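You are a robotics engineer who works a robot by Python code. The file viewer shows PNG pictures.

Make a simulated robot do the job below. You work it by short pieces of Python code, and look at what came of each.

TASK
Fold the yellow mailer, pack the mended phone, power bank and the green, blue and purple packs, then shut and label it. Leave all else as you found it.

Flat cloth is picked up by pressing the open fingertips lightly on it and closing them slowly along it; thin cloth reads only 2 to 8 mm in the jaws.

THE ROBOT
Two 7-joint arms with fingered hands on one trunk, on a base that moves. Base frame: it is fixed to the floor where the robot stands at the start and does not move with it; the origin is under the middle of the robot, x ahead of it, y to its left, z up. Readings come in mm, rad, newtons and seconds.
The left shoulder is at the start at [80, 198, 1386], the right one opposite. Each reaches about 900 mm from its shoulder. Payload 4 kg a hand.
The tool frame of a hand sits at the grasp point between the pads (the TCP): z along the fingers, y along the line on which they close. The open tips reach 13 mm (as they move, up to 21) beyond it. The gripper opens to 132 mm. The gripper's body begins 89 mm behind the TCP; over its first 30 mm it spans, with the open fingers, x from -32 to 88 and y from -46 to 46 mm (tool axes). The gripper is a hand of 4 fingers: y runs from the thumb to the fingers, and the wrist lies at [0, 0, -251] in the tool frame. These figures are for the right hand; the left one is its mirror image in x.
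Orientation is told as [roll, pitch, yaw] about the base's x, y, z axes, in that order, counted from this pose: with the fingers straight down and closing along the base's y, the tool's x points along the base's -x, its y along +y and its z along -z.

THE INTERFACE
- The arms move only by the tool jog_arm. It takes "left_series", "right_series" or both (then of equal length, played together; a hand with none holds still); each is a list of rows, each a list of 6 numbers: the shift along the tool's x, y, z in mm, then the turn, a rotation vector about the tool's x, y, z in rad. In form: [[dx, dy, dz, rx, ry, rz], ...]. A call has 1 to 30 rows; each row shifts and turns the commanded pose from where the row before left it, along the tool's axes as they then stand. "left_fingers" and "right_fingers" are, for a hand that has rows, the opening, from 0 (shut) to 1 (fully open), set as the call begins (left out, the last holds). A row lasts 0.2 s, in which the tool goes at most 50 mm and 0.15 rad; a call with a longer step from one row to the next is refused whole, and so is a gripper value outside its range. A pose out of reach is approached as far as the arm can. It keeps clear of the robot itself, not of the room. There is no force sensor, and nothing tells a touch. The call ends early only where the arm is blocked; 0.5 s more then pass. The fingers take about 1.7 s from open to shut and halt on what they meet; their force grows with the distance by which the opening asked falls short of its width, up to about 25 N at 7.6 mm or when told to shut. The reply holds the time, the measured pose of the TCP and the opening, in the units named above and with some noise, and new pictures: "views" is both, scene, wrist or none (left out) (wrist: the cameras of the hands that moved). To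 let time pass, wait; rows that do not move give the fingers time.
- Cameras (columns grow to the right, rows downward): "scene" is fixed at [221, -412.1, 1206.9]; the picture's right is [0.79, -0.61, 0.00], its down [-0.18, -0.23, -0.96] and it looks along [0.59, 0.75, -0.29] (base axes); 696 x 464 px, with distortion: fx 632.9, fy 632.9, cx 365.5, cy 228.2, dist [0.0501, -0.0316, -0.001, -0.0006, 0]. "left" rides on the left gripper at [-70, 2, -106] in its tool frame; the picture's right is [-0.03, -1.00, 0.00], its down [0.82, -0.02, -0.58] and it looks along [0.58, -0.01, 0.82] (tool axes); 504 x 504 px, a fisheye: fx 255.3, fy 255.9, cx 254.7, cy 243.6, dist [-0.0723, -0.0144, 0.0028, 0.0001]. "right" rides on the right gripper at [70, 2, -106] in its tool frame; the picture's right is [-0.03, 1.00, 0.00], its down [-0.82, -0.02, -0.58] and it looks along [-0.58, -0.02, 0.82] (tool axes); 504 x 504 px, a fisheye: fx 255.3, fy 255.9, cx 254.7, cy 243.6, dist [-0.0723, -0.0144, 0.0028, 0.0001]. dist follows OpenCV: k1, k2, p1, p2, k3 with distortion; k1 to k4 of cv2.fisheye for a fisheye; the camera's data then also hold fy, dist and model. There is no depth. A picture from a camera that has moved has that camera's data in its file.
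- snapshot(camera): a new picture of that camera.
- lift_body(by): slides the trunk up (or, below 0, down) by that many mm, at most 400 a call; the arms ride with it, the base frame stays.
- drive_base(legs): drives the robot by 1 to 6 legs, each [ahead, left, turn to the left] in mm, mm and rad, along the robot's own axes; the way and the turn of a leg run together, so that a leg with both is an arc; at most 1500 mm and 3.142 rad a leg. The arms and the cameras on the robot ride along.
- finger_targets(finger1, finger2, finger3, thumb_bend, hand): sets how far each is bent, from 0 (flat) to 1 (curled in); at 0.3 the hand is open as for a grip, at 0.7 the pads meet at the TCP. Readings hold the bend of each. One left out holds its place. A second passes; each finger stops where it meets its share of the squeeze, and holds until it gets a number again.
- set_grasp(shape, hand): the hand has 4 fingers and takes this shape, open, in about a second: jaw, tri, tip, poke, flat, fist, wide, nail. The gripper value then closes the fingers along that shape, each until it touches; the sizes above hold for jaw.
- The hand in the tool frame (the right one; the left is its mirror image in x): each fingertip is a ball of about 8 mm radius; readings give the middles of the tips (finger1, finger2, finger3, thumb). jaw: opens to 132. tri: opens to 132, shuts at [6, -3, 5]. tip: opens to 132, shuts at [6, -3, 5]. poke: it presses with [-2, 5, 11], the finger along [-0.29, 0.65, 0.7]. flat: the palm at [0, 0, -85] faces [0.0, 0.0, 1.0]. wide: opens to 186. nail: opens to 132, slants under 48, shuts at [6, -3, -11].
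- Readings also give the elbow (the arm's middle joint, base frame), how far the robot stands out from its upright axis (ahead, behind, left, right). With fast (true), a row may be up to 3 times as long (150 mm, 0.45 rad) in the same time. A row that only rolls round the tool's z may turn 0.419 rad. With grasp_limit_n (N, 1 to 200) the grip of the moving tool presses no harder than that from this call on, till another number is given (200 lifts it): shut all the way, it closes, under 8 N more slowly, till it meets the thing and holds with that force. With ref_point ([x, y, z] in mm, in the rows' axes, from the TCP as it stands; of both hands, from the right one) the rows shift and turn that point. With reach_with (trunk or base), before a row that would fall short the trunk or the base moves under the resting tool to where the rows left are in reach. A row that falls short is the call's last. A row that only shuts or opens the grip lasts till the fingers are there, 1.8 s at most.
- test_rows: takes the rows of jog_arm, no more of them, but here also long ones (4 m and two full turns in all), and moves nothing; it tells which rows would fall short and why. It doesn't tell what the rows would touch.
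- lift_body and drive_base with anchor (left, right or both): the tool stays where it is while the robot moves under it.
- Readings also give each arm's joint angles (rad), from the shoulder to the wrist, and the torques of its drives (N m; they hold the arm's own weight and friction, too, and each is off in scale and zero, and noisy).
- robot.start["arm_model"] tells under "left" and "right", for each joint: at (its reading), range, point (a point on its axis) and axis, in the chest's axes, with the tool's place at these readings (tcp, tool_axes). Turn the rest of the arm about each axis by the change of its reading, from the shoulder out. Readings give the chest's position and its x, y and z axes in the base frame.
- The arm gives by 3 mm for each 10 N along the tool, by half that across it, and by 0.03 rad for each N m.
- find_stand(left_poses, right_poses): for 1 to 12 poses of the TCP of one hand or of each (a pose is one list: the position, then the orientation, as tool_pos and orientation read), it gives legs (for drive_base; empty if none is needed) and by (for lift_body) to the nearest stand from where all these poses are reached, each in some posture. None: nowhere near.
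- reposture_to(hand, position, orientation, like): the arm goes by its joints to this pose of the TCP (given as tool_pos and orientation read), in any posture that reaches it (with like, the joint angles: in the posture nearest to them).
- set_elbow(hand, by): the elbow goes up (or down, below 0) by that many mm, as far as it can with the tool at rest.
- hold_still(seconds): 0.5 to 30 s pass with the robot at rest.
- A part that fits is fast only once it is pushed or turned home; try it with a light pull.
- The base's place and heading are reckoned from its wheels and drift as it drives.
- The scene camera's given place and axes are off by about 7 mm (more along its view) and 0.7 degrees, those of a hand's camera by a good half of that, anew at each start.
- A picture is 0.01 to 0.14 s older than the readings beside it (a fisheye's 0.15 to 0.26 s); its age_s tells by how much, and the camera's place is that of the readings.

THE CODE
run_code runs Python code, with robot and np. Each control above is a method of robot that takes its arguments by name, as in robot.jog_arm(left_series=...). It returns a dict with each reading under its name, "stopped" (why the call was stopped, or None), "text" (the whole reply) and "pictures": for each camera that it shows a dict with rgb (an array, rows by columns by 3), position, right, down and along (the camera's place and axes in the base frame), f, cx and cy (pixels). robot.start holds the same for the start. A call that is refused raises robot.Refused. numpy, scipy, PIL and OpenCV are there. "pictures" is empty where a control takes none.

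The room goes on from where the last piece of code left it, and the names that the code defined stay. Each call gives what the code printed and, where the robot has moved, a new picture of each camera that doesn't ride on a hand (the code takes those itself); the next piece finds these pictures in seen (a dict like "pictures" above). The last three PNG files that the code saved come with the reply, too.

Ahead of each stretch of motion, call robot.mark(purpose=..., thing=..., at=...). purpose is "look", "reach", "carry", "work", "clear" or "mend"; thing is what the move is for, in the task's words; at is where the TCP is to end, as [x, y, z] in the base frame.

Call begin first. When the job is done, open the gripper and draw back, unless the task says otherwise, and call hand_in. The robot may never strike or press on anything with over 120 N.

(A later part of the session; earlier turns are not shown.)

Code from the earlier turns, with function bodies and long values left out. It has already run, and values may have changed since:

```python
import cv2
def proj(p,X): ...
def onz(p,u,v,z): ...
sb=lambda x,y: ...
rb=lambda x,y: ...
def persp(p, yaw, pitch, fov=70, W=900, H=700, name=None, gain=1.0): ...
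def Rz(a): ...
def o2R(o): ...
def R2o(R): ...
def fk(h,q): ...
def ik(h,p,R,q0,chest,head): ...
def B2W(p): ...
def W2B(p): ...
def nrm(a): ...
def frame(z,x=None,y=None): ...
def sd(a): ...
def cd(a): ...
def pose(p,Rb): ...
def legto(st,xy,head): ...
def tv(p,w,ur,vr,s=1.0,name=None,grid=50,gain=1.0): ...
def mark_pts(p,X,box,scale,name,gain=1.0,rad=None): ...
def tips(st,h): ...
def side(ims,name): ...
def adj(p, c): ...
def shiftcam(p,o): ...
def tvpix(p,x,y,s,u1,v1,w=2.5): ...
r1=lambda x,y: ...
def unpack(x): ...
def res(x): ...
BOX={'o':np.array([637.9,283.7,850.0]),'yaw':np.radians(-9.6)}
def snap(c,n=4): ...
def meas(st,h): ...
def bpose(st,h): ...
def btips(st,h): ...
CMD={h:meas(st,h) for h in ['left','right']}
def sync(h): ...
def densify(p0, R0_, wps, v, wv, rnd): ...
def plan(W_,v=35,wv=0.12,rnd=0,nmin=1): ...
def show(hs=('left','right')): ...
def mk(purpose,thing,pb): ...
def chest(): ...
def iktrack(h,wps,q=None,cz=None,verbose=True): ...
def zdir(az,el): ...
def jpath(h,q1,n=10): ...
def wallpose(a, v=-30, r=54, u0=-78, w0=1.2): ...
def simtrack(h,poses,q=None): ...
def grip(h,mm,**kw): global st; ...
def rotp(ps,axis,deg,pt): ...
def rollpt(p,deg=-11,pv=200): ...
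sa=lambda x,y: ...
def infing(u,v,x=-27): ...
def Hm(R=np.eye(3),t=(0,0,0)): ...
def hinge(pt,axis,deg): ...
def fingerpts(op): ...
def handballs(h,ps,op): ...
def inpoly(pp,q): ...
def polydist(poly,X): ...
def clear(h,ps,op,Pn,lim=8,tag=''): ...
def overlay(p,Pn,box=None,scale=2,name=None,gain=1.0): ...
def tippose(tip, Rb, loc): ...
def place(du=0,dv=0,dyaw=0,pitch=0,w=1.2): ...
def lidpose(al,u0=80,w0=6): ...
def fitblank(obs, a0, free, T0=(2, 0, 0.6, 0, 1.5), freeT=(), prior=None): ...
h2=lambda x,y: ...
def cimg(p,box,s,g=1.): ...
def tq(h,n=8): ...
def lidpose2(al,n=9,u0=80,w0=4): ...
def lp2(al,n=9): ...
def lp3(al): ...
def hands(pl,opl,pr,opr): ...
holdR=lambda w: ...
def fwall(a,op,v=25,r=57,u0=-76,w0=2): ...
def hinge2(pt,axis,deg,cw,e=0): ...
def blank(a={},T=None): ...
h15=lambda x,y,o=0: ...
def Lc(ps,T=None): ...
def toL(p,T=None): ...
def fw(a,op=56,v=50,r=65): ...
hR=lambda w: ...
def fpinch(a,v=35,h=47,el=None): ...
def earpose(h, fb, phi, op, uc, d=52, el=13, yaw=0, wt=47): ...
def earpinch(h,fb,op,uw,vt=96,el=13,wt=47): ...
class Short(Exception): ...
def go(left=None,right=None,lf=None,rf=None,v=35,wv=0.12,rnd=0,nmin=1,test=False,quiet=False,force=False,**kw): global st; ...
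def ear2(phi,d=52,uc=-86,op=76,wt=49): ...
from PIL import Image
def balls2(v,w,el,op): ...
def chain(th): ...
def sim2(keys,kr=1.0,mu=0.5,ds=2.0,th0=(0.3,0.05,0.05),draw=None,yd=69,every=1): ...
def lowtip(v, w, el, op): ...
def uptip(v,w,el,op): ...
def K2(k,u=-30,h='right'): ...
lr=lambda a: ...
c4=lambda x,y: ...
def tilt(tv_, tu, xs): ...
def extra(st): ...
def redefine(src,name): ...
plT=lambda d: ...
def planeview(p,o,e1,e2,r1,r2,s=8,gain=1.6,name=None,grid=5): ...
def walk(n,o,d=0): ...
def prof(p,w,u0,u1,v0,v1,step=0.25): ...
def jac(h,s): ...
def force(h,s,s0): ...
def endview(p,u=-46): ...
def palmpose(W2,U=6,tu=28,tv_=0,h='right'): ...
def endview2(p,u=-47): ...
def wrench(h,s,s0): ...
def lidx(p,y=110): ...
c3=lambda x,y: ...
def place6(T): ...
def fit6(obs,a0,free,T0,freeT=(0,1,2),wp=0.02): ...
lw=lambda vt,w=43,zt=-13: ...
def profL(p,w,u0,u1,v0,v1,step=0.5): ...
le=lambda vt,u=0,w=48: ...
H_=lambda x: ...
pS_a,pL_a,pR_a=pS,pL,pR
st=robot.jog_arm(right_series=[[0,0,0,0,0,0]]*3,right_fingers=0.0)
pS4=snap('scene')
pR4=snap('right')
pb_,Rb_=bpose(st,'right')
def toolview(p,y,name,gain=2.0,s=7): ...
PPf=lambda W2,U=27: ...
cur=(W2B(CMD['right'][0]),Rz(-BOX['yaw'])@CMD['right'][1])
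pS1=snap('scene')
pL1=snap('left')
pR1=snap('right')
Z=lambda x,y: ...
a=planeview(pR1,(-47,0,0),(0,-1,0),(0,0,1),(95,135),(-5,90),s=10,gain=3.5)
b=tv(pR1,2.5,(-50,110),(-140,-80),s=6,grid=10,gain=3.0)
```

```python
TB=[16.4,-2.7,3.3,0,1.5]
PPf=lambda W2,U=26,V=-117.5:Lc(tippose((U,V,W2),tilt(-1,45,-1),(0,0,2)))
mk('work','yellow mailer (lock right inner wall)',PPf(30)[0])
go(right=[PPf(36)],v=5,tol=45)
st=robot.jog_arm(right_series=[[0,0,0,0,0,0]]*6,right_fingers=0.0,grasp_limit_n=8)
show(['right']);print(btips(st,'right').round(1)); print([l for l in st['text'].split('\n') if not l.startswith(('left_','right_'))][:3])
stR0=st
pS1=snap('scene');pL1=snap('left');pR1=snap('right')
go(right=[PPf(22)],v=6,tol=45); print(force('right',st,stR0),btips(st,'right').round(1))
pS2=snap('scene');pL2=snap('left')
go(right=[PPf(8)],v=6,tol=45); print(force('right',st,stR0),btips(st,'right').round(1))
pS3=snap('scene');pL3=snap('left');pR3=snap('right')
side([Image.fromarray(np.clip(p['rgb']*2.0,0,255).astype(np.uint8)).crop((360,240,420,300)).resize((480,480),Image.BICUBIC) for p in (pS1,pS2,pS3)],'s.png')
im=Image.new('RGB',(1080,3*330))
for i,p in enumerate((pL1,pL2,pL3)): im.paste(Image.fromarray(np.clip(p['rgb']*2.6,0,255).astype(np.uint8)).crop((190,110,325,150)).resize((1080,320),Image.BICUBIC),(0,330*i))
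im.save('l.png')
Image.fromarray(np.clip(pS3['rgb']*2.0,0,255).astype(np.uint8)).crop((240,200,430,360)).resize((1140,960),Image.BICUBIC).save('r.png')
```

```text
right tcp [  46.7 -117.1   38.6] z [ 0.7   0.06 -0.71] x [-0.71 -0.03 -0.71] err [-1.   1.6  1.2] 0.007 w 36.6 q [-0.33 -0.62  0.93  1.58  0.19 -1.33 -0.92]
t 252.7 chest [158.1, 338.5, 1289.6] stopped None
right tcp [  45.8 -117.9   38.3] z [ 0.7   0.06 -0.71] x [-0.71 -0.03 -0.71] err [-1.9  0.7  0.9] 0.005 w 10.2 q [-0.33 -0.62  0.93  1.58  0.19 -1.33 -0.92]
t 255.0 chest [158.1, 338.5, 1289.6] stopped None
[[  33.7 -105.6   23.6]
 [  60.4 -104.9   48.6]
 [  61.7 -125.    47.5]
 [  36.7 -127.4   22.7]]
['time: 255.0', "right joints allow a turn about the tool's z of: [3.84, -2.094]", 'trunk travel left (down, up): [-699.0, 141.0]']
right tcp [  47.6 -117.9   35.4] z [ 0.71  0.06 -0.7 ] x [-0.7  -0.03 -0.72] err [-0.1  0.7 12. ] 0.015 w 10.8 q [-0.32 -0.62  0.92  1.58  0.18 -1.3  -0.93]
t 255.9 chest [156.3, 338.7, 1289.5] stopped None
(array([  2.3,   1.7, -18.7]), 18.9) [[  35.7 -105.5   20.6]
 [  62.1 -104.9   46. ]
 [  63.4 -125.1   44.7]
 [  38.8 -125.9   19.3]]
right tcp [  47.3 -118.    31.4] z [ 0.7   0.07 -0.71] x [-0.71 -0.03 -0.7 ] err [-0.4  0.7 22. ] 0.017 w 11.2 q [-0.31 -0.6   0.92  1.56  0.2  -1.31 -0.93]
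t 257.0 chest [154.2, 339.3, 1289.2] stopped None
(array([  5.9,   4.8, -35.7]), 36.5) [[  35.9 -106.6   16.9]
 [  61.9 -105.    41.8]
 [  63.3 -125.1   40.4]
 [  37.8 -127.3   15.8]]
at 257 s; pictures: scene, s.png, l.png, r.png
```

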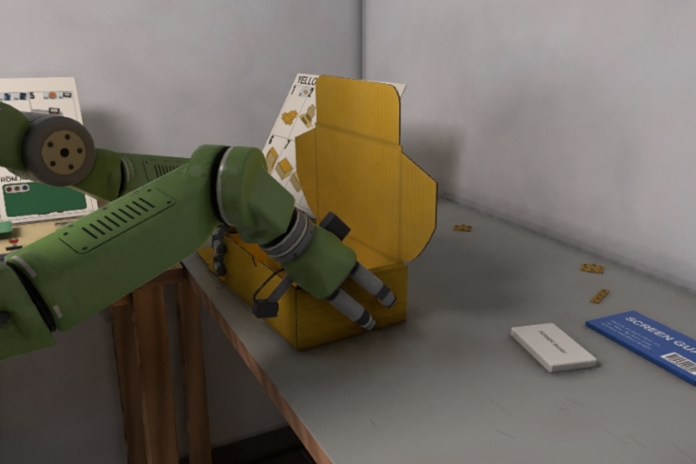

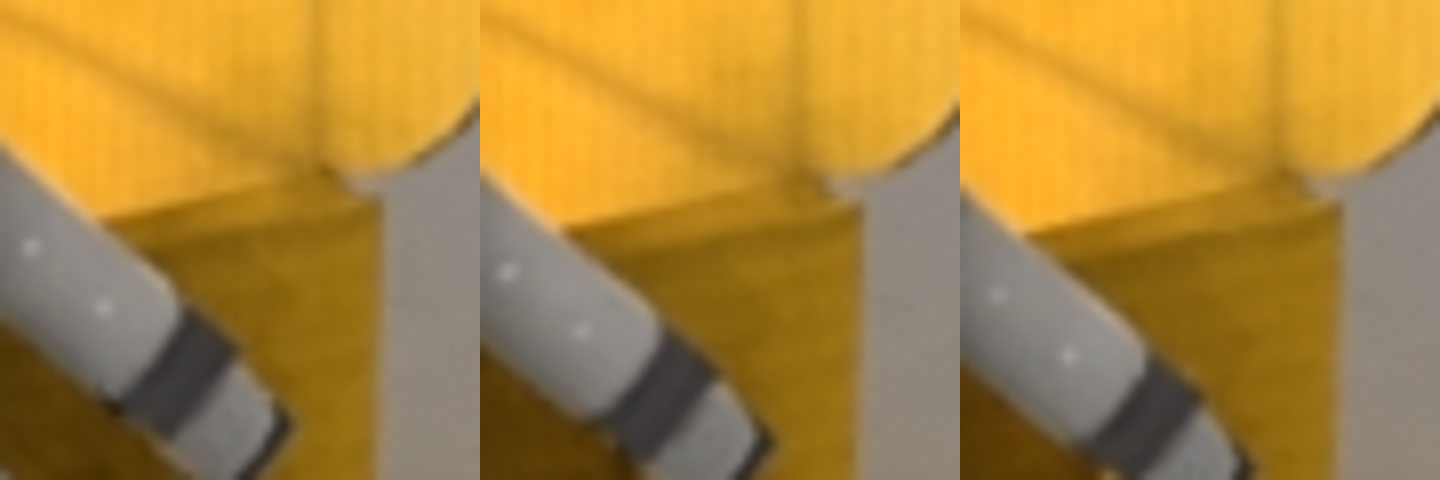

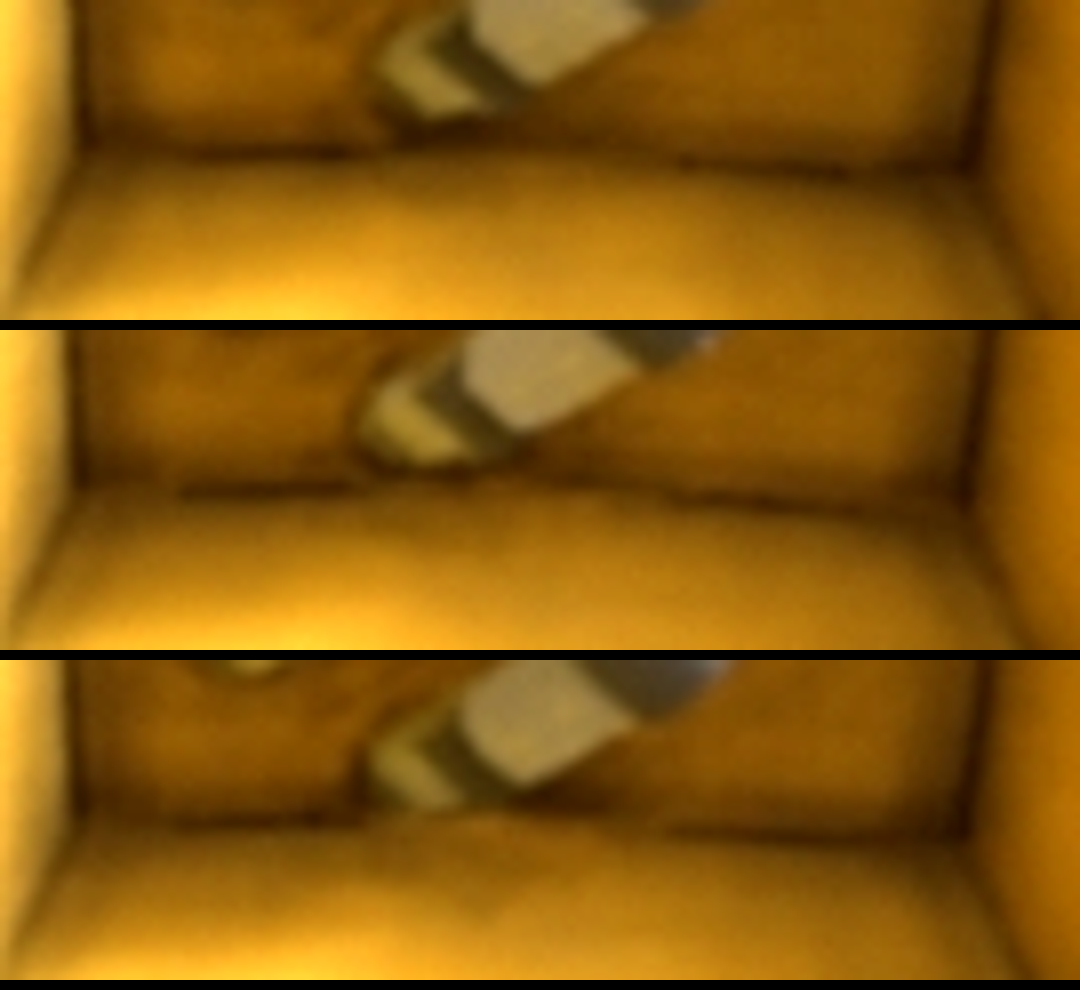

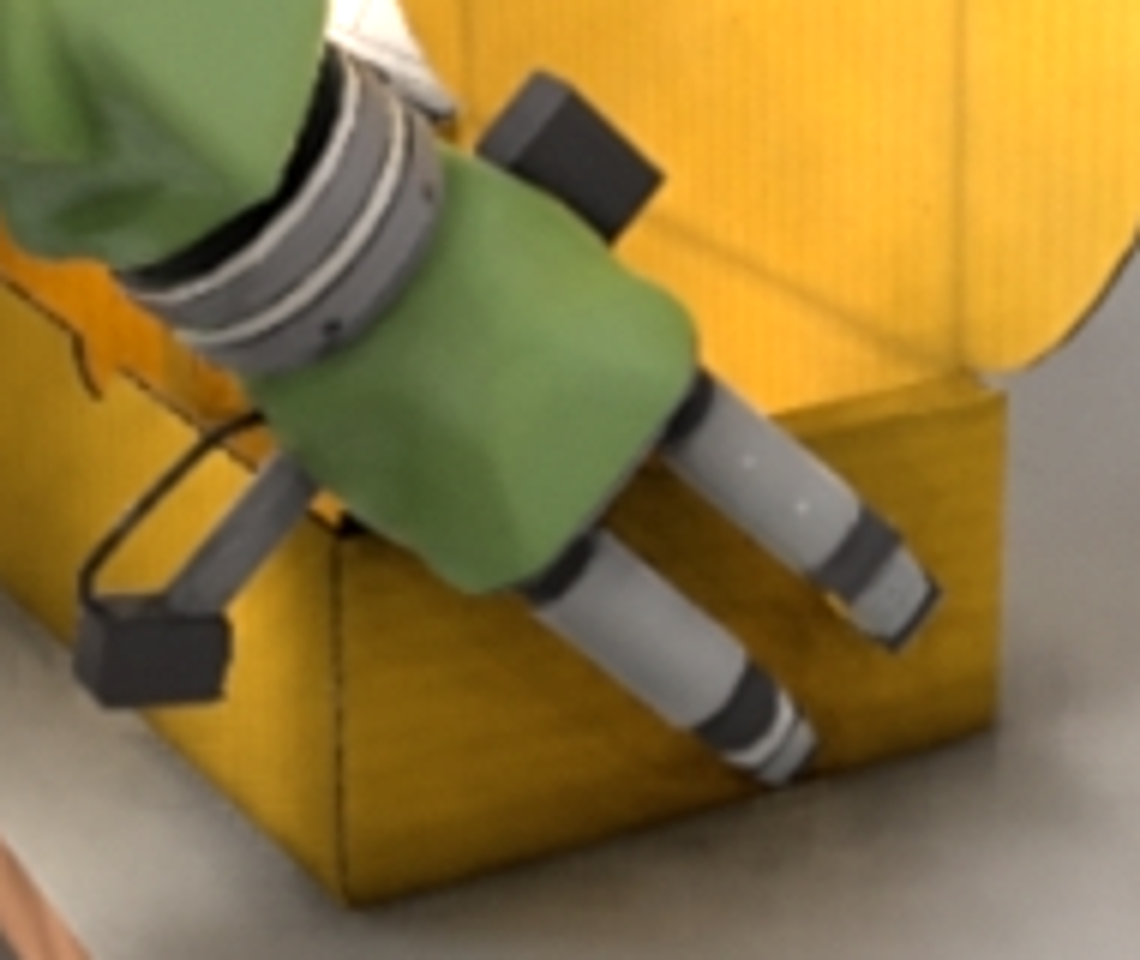

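```python
def edge(p,x0=382,x1=396,y0=258,y1=274):
    g=p['rgb'].astype(float).sum(2); out=[]
    for x in range(x0,x1):
        col=g[y0:y1,x]; d=-np.diff(col); i=np.argmax(d); w_=np.clip(d[max(i-2,0):i+3],0,None); out.append(y0+.5+(np.arange(max(i-2,0),max(i-2,0)+len(w_))*w_).sum()/w_.sum())
    k=np.polyfit(np.arange(x0,x1)-389,out,1); return k.round(3)
def prof_(p):
    g=cv2.GaussianBlur(p['rgb'].astype(np.float32).sum(2),(0,0),0.3)
    xs=np.arange(384,397); 
    ys=np.arange(-4,9,0.5)
    M=np.array([cv2.remap(g,np.full((1,len(ys)),x,np.float32),(265.5-0.24*(x-389)+ys)[None].astype(np.float32),cv2.INTER_LINEAR)[0] for x in xs]).mean(0)
    return M.round().astype(int)
for n_,p in (('a',pS_a),('1',pS1),('2',pS2),('3',pS3)):
    print(n_,edge(p)); print(prof_(p))
# expected px per mm
X=B2W([70,-118,80]); print(proj(pS3,X),proj(pS3,X+[0,0,1])-proj(pS3,X),proj(pS3,B2W([70,-117,80]))-proj(pS3,X),proj(pS3,B2W([71,-118,80]))-proj(pS3,X))
Image.fromarray(np.clip(pR3['rgb']*1.6,0,255).astype(np.uint8)).resize((1008,1008),Image.LANCZOS).save('r.png')
```

```text
a [ -0.61 261.33]
[124 124 123 121 118 117 118 119 120 120 118 117 116 117 120 123 125 127
 128 129 131 133 135 138 140 142]
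1 [ -0.   264.52]
[192 193 191 182 170 160 157 158 159 159 158 155 149 140 131 124 121 120
 121 122 123 126 127 129 130 130]
2 [  0.02 264.71]
[196 197 198 195 188 177 168 163 163 164 164 163 161 156 149 140 132 126
 124 125 126 127 128 129 131 132]
3 [ -0.11 265.03]
[200 201 202 201 194 182 170 164 164 165 165 165 163 158 150 140 131 126
 124 124 125 126 128 129 130 132]
[[387.62 268.  ]] [[ 0.01 -0.76]] [[-0.4  -0.25]] [[ 0.7  -0.13]]
at 257 s; pictures: r.png
```

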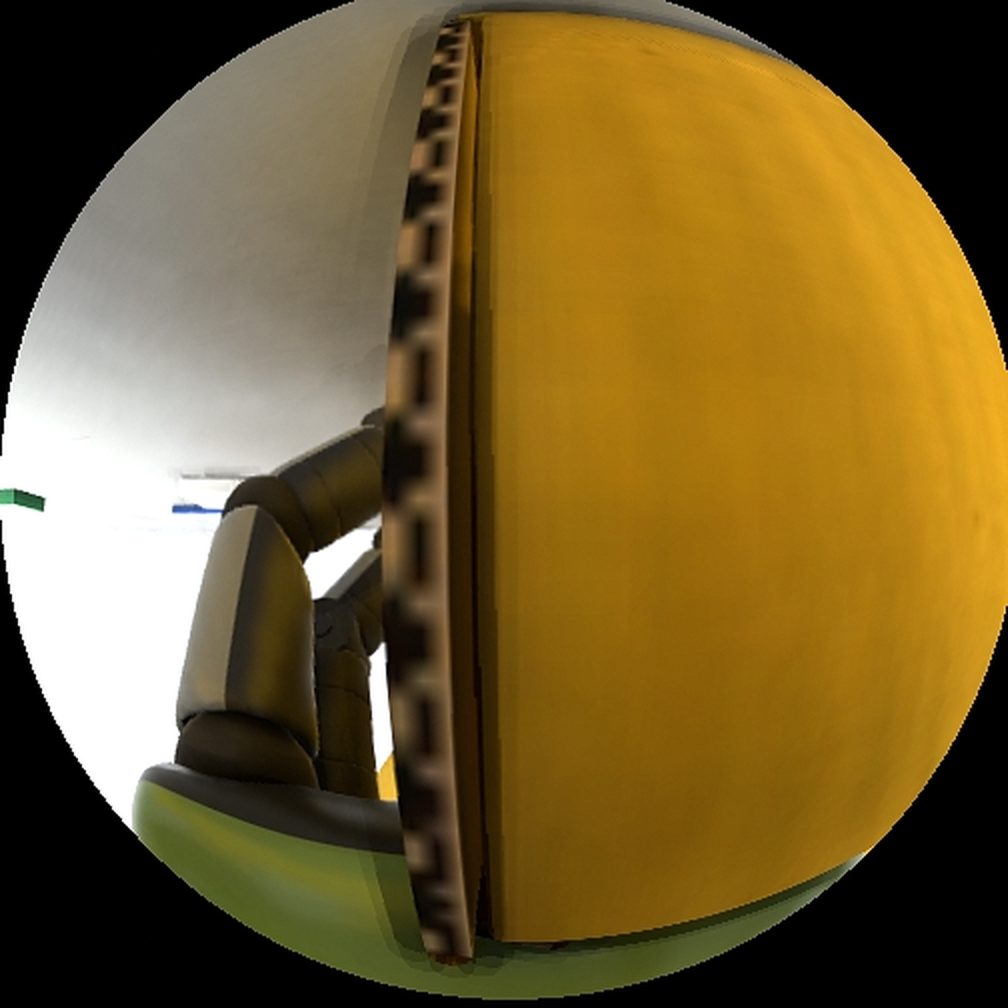

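```python
wrench('right',st,stR0)
dt=np.array(st['right_joint torques'])-np.array(stR0['right_joint torques']); J=jac('right',st)
Wr=np.linalg.lstsq(J.T,dt,rcond=None)[0]; print(Wr.round(2), (J.T@Wr-dt).round(2))
pb_,Rb_=bpose(st,'right')
a=toolview(pS3,-40,None); b=toolview(pL3,40,None,2.2); c_=toolview(pL3,0,None,2.2)
side([b.resize((700,825)),c_.resize((700,825))],'s.png')
```

```text
[ -1.55 -13.67 -18.48 -15.74   1.82  -2.86  -0.03]
(30, array([  7.,   5., -34.]), 0.97)
(0, array([  6.,   5., -36.]), 0.62)
(-30, array([  5.,   5., -37.]), 0.39)
(-60, array([  4.,   5., -39.]), 0.65)
(-80, array([  4.,   6., -40.]), 1.0)
(-100, array([  3.,   6., -42.]), 1.41)
[  5.04   4.5  -37.41   0.11  -1.09   0.06] [ 0.   -0.14  0.25 -0.18 -0.04  0.09 -0.02]
at 257 s; pictures: s.png
```

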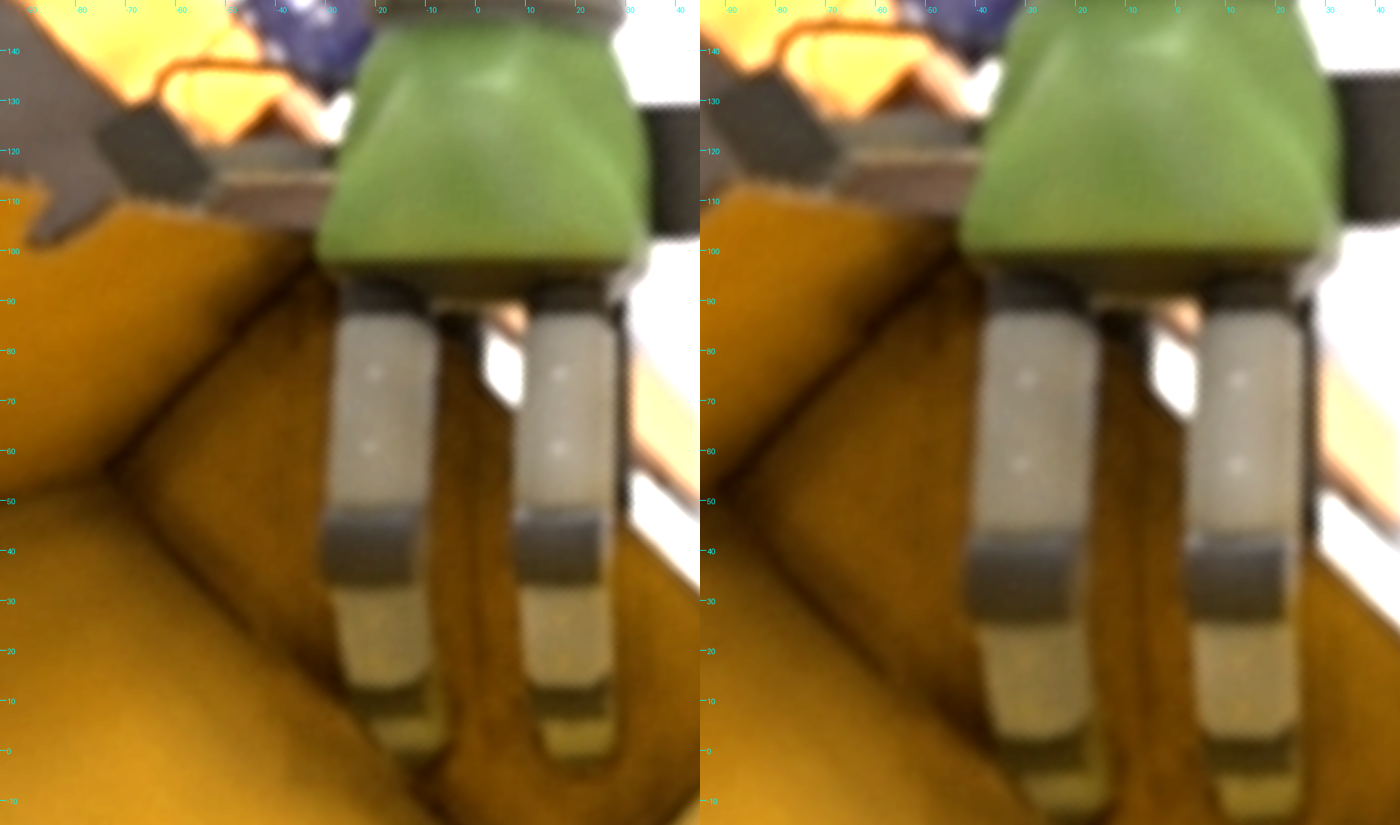

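```python
def band(p,xr=(384,397)):
    g=cv2.GaussianBlur(p['rgb'].astype(np.float32).sum(2),(0,0),0.3); xs=np.arange(*xr); ys=np.arange(-6,11,0.25)
    M=np.array([cv2.remap(g,np.full((1,len(ys)),x,np.float32),(265.5-0.24*(x-389)+ys)[None].astype(np.float32),cv2.INTER_LINEAR)[0] for x in xs]).mean(0)
    d=-np.gradient(cv2.GaussianBlur(M[None],(0,0),1.5)[0]); pk=[i for i in range(2,len(d)-2) if d[i]>=d[i-1] and d[i]>d[i+1] and d[i]>0.25*d.max()]
    pk=sorted(sorted(pk,key=lambda i:-d[i])[:2]); out=[]
    for i in pk:
        w_=np.clip(d[max(i-5,0):i+6]-0.3*d[i],0,None); out.append(float((ys[max(i-5,0):i+6]*w_).sum()/w_.sum()))
    return np.round(out,2),round(out[-1]-out[0],2)
def foot(p):
    g=p['rgb'].astype(np.float32).sum(2); out=[]
    for xs in (range(214,230),range(280,295)):
        M=g[122:142,list(xs)].mean(1); d=M[1:-1]*2-M[:-2]-M[2:]; i=np.argmin(d); out.append(round(123+i+0.5*(d[i-1]-d[i+1])/(d[i-1]-2*d[i]+d[i+1]),2))
    return out
def rep(tag):
    pS=snap('scene',8); pL=snap('left',8); LOG[tag]=(pS,pL,st)
    b=bpose(st,'right')[0]
    print(tag,'tcp',b.round(1),'F',force('right',st,stR0)[0],'w',st['right_gripper_width'],'band',band(pS),'foot',foot(pL),[l for l in st['text'].split('\n') if not l.startswith(('time','left','right','trunk','robot x','stands','chest'))])
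LOG={}
for n_,p,q_ in (('1',pS1,pL1),('2',pS2,pL2),('3',pS3,pL3)): print(n_,band(p),foot(q_))
mk('work','yellow mailer (lock right inner wall)',PPf(30)[0])
go(right=[PPf(35)],rf=34,v=10,nmin=4,tol=45,quiet=True); stR0=st; rep('open')
go(right=[PPf(19)],v=6,tol=45,quiet=True); rep('load')
```

```text
1 (array([-2.2 ,  2.55]), 4.75) [np.float64(128.79), np.float64(130.73)]
2 (array([-1.62,  3.27]), 4.9) [np.float64(129.71), np.float64(131.48)]
3 (array([-1.53,  3.29]), 4.82) [np.float64(129.83), np.float64(131.79)]
open tcp [  46.7 -117.1   38.5] F [0. 0. 0.] w 35.4 band (array([-1.23,  3.71]), 4.94) foot [np.float64(132.05), np.float64(133.77)] []
load tcp [  44.3 -116.6   31.9] F [  7.2   0.9 -17.1] w 34.6 band (array([-1.25,  3.89]), 5.13) foot [np.float64(133.06), np.float64(134.07)] []
at 259 s; pictures: scene
```

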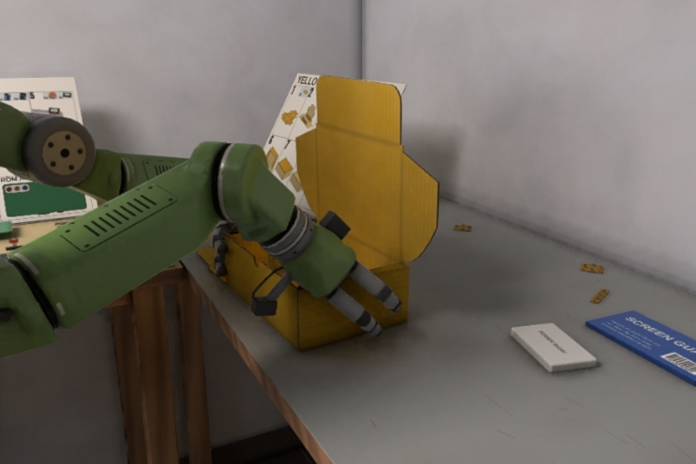

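```python
def avgtq(n=12):
    out=[]
    for i in range(n):
        r=robot.snapshot(camera='scene')
        if 'right_joint torques' in r: out.append(r['right_joint torques'])
    return out
r=robot.snapshot(camera='scene'); print(list(r.keys())); print(r['text'][:300])
dt=np.array(st['right_joint torques'])-np.array(stR0['right_joint torques']); J=jac('right',st)
Wr=np.linalg.lstsq(J.T,dt,rcond=None)[0]; print(Wr.round(2), (J.T@Wr-dt).round(2),dt)
pb_,Rb_=bpose(st,'right'); print(pb_,Rb_.round(3))
Rw=Rz(-BOX['yaw']); F=Rw@Wr[:3]; M=Rw@Wr[3:]; print('BOX F',F.round(1),'M',M.round(2))
for nm_,P_ in (('pad',(20,0,-85)),('corner',(31,0,-95)),('bracket',(39,0,-102))):
    r_=Rb_@np.array(P_); print(nm_,(pb_+r_).round(1),np.cross(r_/1000,F).round(2))
pS,pL,_=LOG['load']
Image.fromarray(np.clip(pS['rgb']*2.0,0,255).astype(np.uint8)).crop((240,220,360,330)).resize((1080,990),Image.BICUBIC).save('s.png')
pR=snap('right');Image.fromarray(np.clip(pR['rgb']*2.2,0,255).astype(np.uint8)).resize((1008,1008),Image.LANCZOS).save('r.png')
Image.fromarray(np.clip(pL['rgb']*2.0,0,255).astype(np.uint8)).crop((270,30,380,120)).resize((1100,900),Image.BICUBIC).save('l.png')
```

```text
['stopped', 'text', 'taken', 'pictures']
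taken
[  7.03  -0.57 -17.74   0.48  -0.36   0.48] [ 0.   -0.03  0.05 -0.04 -0.01  0.02 -0.  ] [ 0.55 -5.03 -7.71 -7.02  0.57 -0.88 -0.04]
[  44.26 -116.55   31.9 ] [[-0.72 -0.06  0.69]
 [-0.03  1.    0.07]
 [-0.69  0.03 -0.72]]
BOX F [  7.    0.6 -17.7] M [ 0.54 -0.27  0.48]
pad [ -28.6 -122.6   79.6] [ 0.08 -0.96 -0.  ]
corner [ -43.5 -123.5   79.3] [ 0.09 -1.22 -0.  ]
bracket [ -54.1 -124.1   78.8] [ 0.11 -1.41 -0.01]
at 259 s; pictures: s.png, r.png, l.png
```

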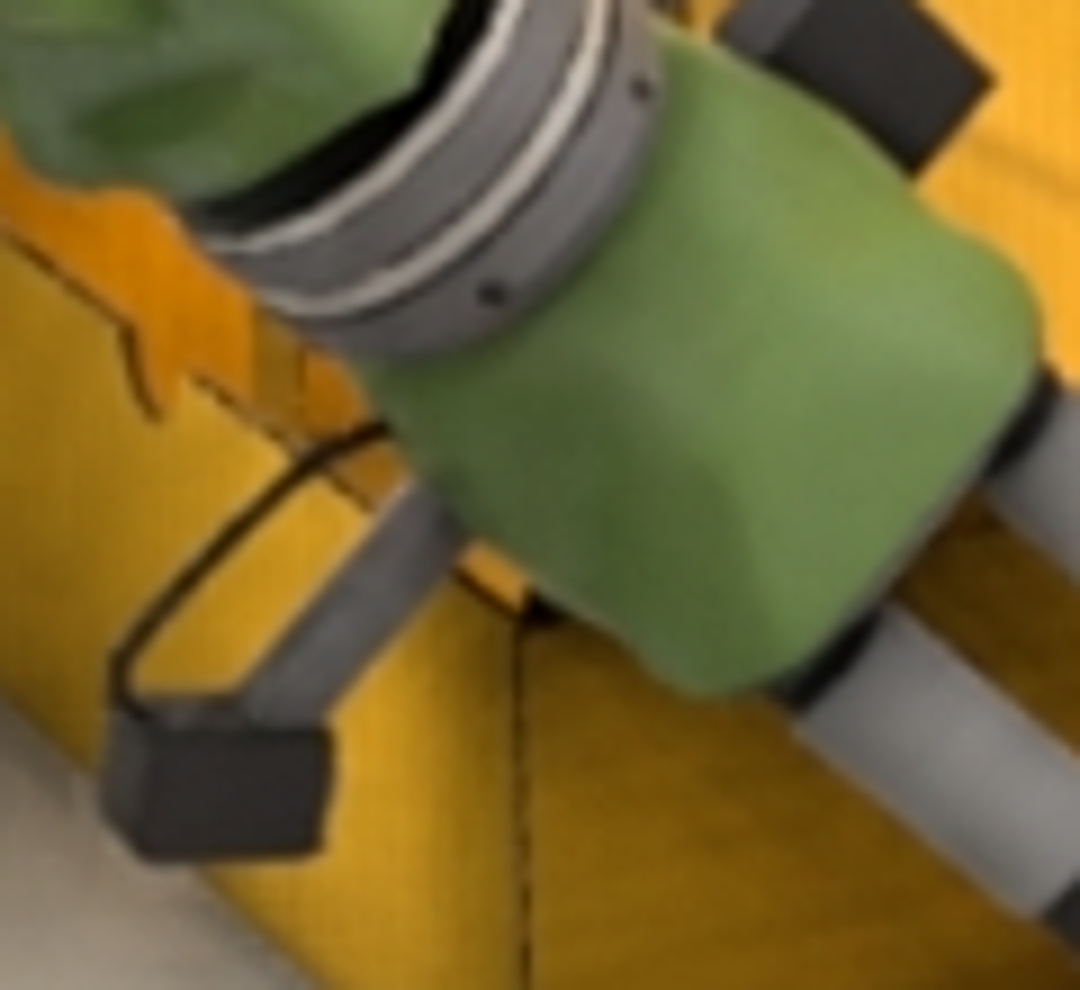

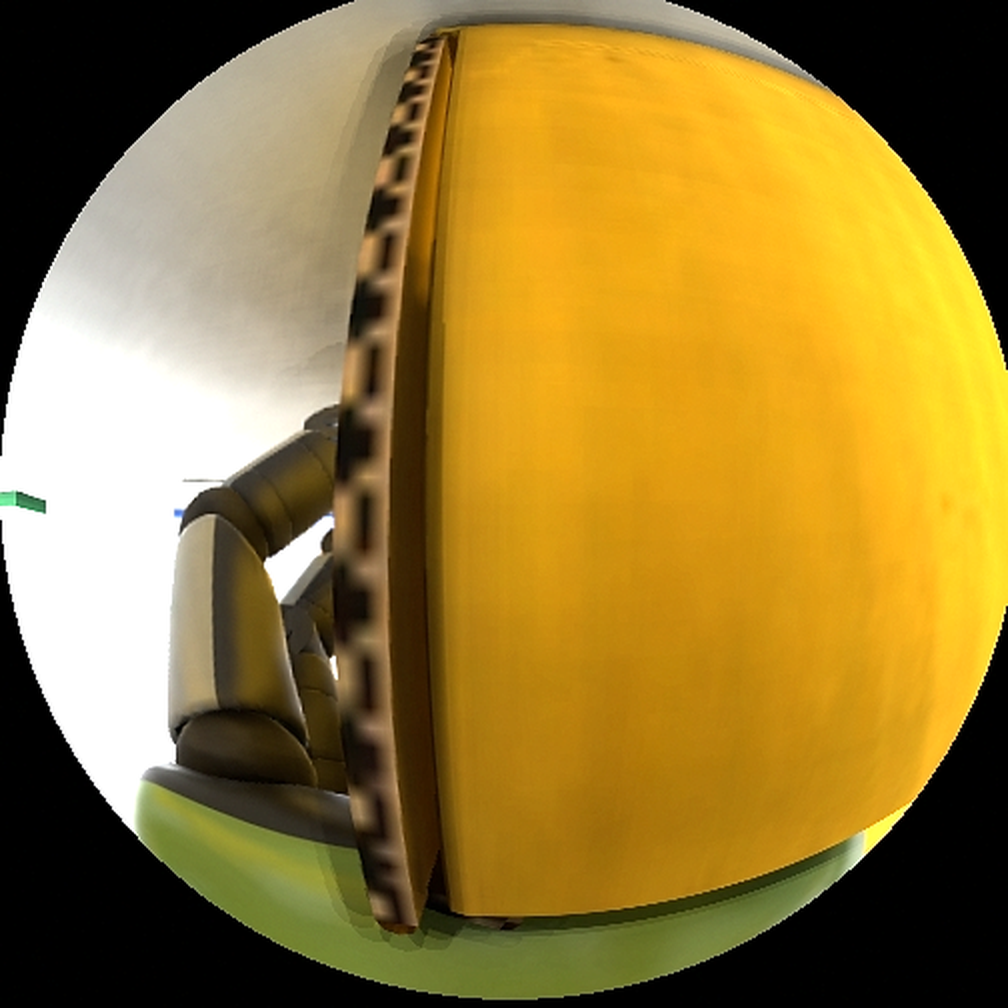

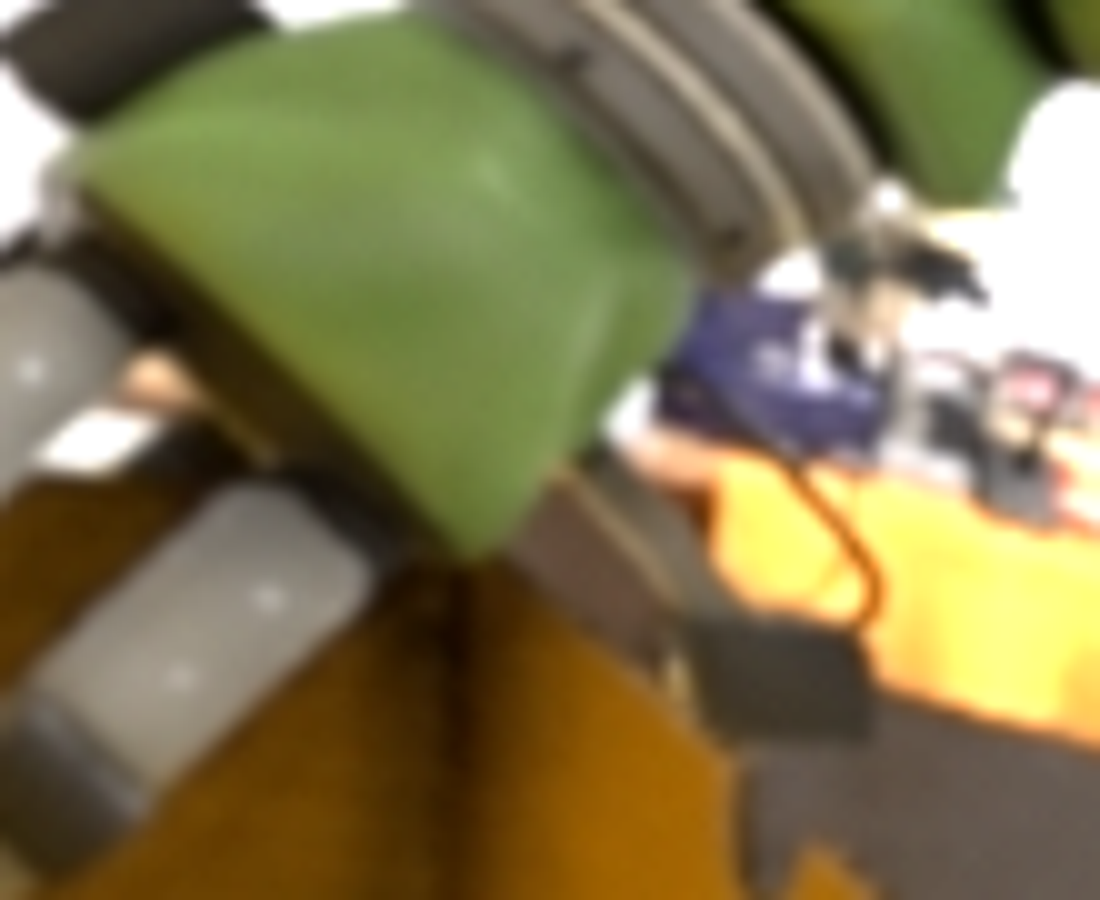

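```python
st=robot.jog_arm(right_series=[[0,0,0,0,0,0]]*6,right_fingers=0.0,grasp_limit_n=20); rep('sweep'); print(btips(st,'right').round(1)); print(st['text'][:100])
pR=snap('right')
pS,pL,_=LOG['sweep']
im=Image.new('RGB',(1080,3*330))
for i,t_ in enumerate(('open','load','sweep')): im.paste(Image.fromarray(np.clip(LOG[t_][1]['rgb']*2.6,0,255).astype(np.uint8)).crop((190,110,325,150)).resize((1080,320),Image.BICUBIC),(0,330*i))
im.save('l.png')
Image.fromarray(np.clip(pR['rgb']*2.2,0,255).astype(np.uint8)).resize((1008,1008),Image.LANCZOS).save('r.png')
```

```text
sweep tcp [  46.3 -118.3   30.2] F [  3.4   5.3 -14.3] w 10.9 band (array([-1.26,  3.61]), 4.86) foot [np.float64(129.69), np.float64(131.69)] []
[[  33.2 -107.7   17.3]
 [  60.3 -105.7   41. ]
 [  62.8 -125.5   39.5]
 [  36.2 -127.2   15.1]]
time: 261.4
left_tool_pos: [661.2, 388.9, 895.0]
left_orientation: [-0.014, -1.336, -1.654]
left_gri
at 261 s; pictures: scene, l.png, r.png
```

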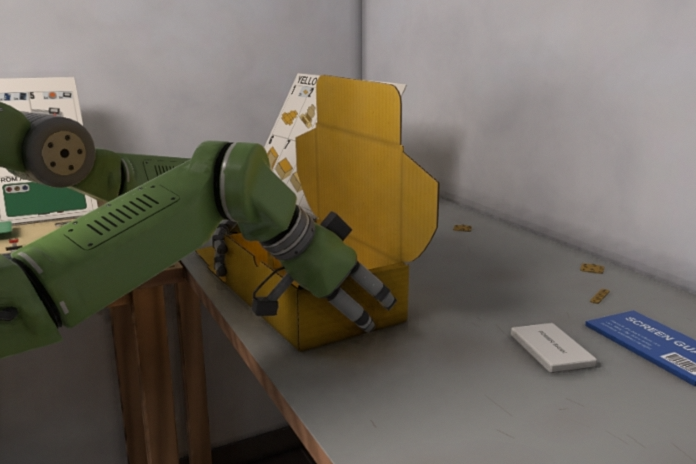

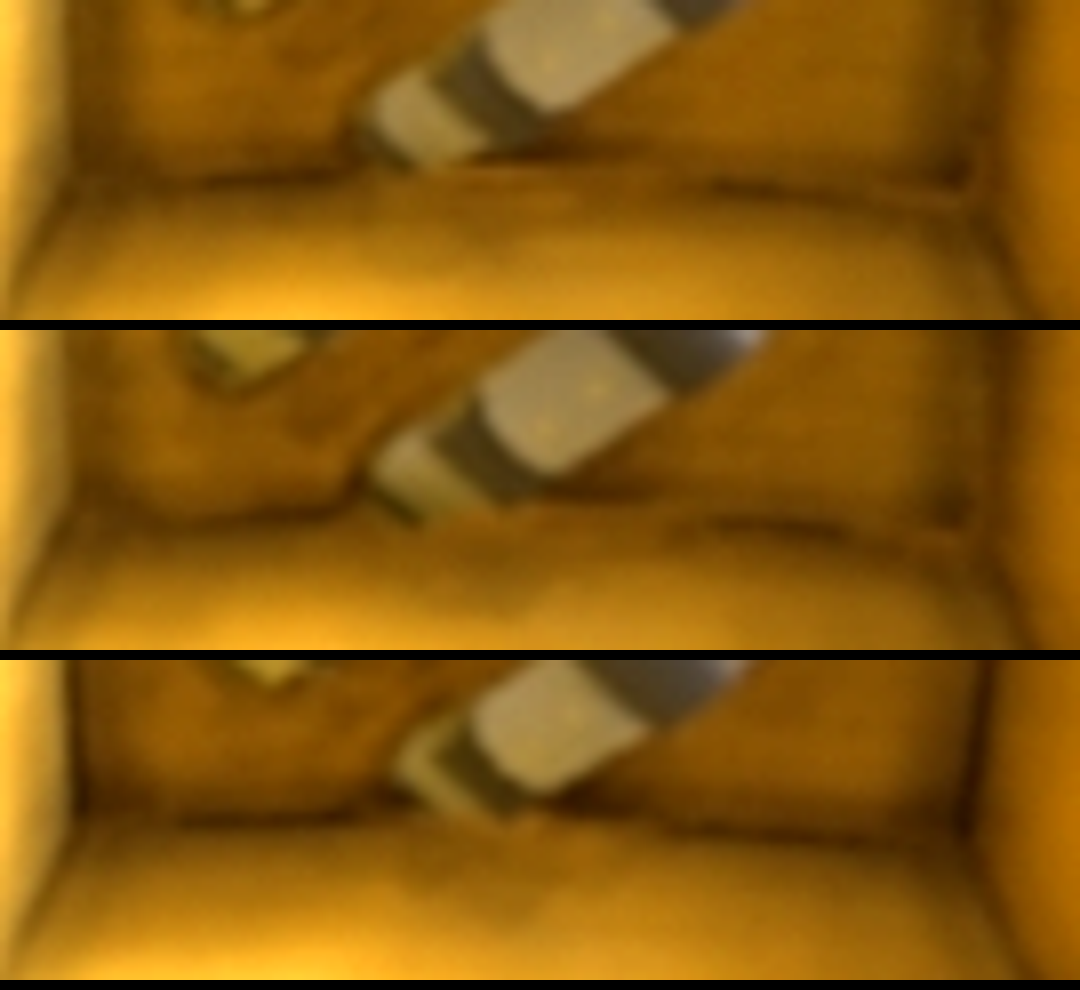

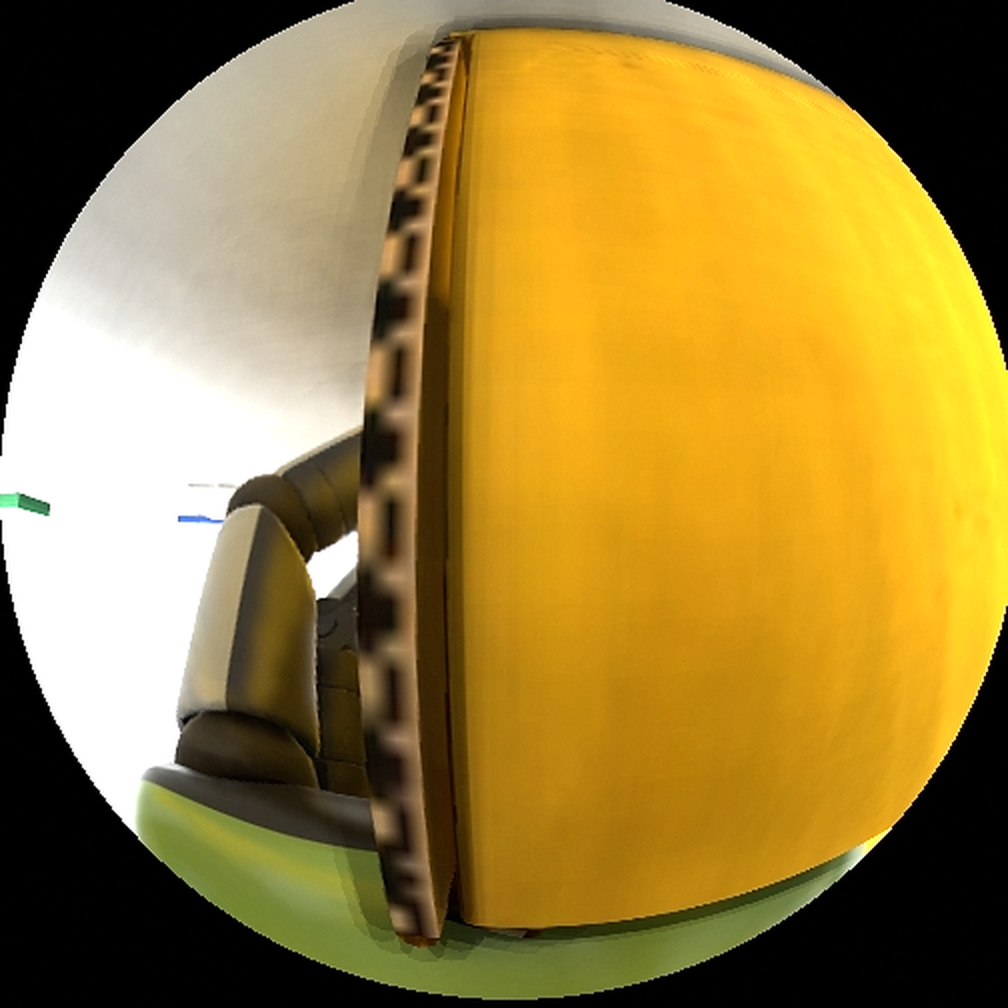

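```python
pR=snap('right',8)
print(W2B(pR['position']))
# front wall bottom edge -> u of outer face
for px in ((480,31),(600,30),(800,75)):
    print(W2B(onz(pR,H_(px[0]),H_(px[1]),850)).round(1))
a=planeview(pR,(-54,0,0),(0,-1,0),(0,0,1),(112,134),(70,88),s=30,gain=4.0,grid=2)
b=planeview(pR,(-54,0,0),(0,-1,0),(0,0,1),(112,134),(-4,14),s=30,gain=3.0,grid=2)
side([a,b],'r.png')
Image.fromarray(np.clip(pR['rgb']*4.0,0,255).astype(np.uint8)).crop((170,430,300,500)).resize((1300,700),Image.BICUBIC).save('l.png')
```

```text
[ -78.94 -123.6    59.84]
[ -53.9 -124.2    0. ]
[ -55.4 -110.1    0. ]
[-58.4 -81.9   0. ]
at 261 s; pictures: r.png, l.png
```

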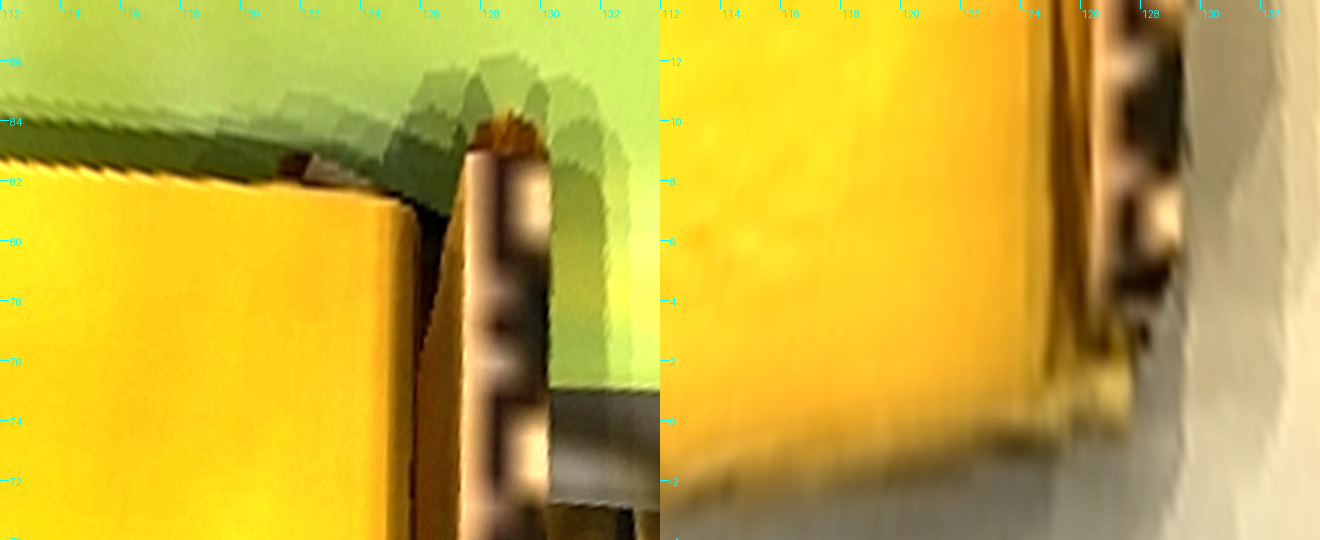

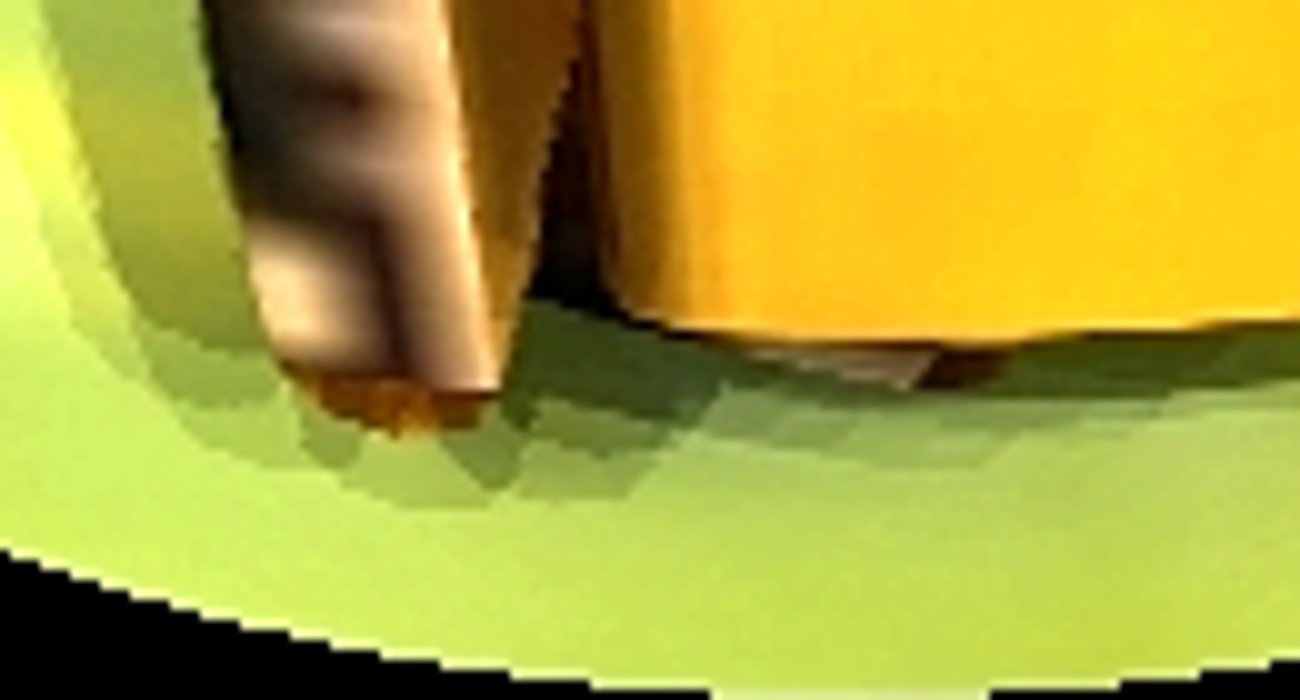

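```python
pL=snap('left',10)
print(W2B(pL['position']))
TL=[16.4,-2.7,3.3]
Rl=Rz(np.radians(3.3))
o=np.array([16.4,-2.7,0])+Rl@np.array([0,119.5,0])
a=planeview(pL,o,-Rl[:,0],(0,0,1),(55,90),(62,92),s=18,gain=2.5,grid=5)
b=planeview(pL,o,-Rl[:,0],(0,0,1),(-90,-55),(62,92),s=18,gain=2.5,grid=5)
side([b,a],'l.png')
planeview(pL,o,-Rl[:,0],(0,0,1),(-95,95),(-15,95),s=7,gain=2.2,grid=10,name='s.png')
```

```text
[  1.96 195.75 134.53]
at 261 s; pictures: l.png, s.png
```

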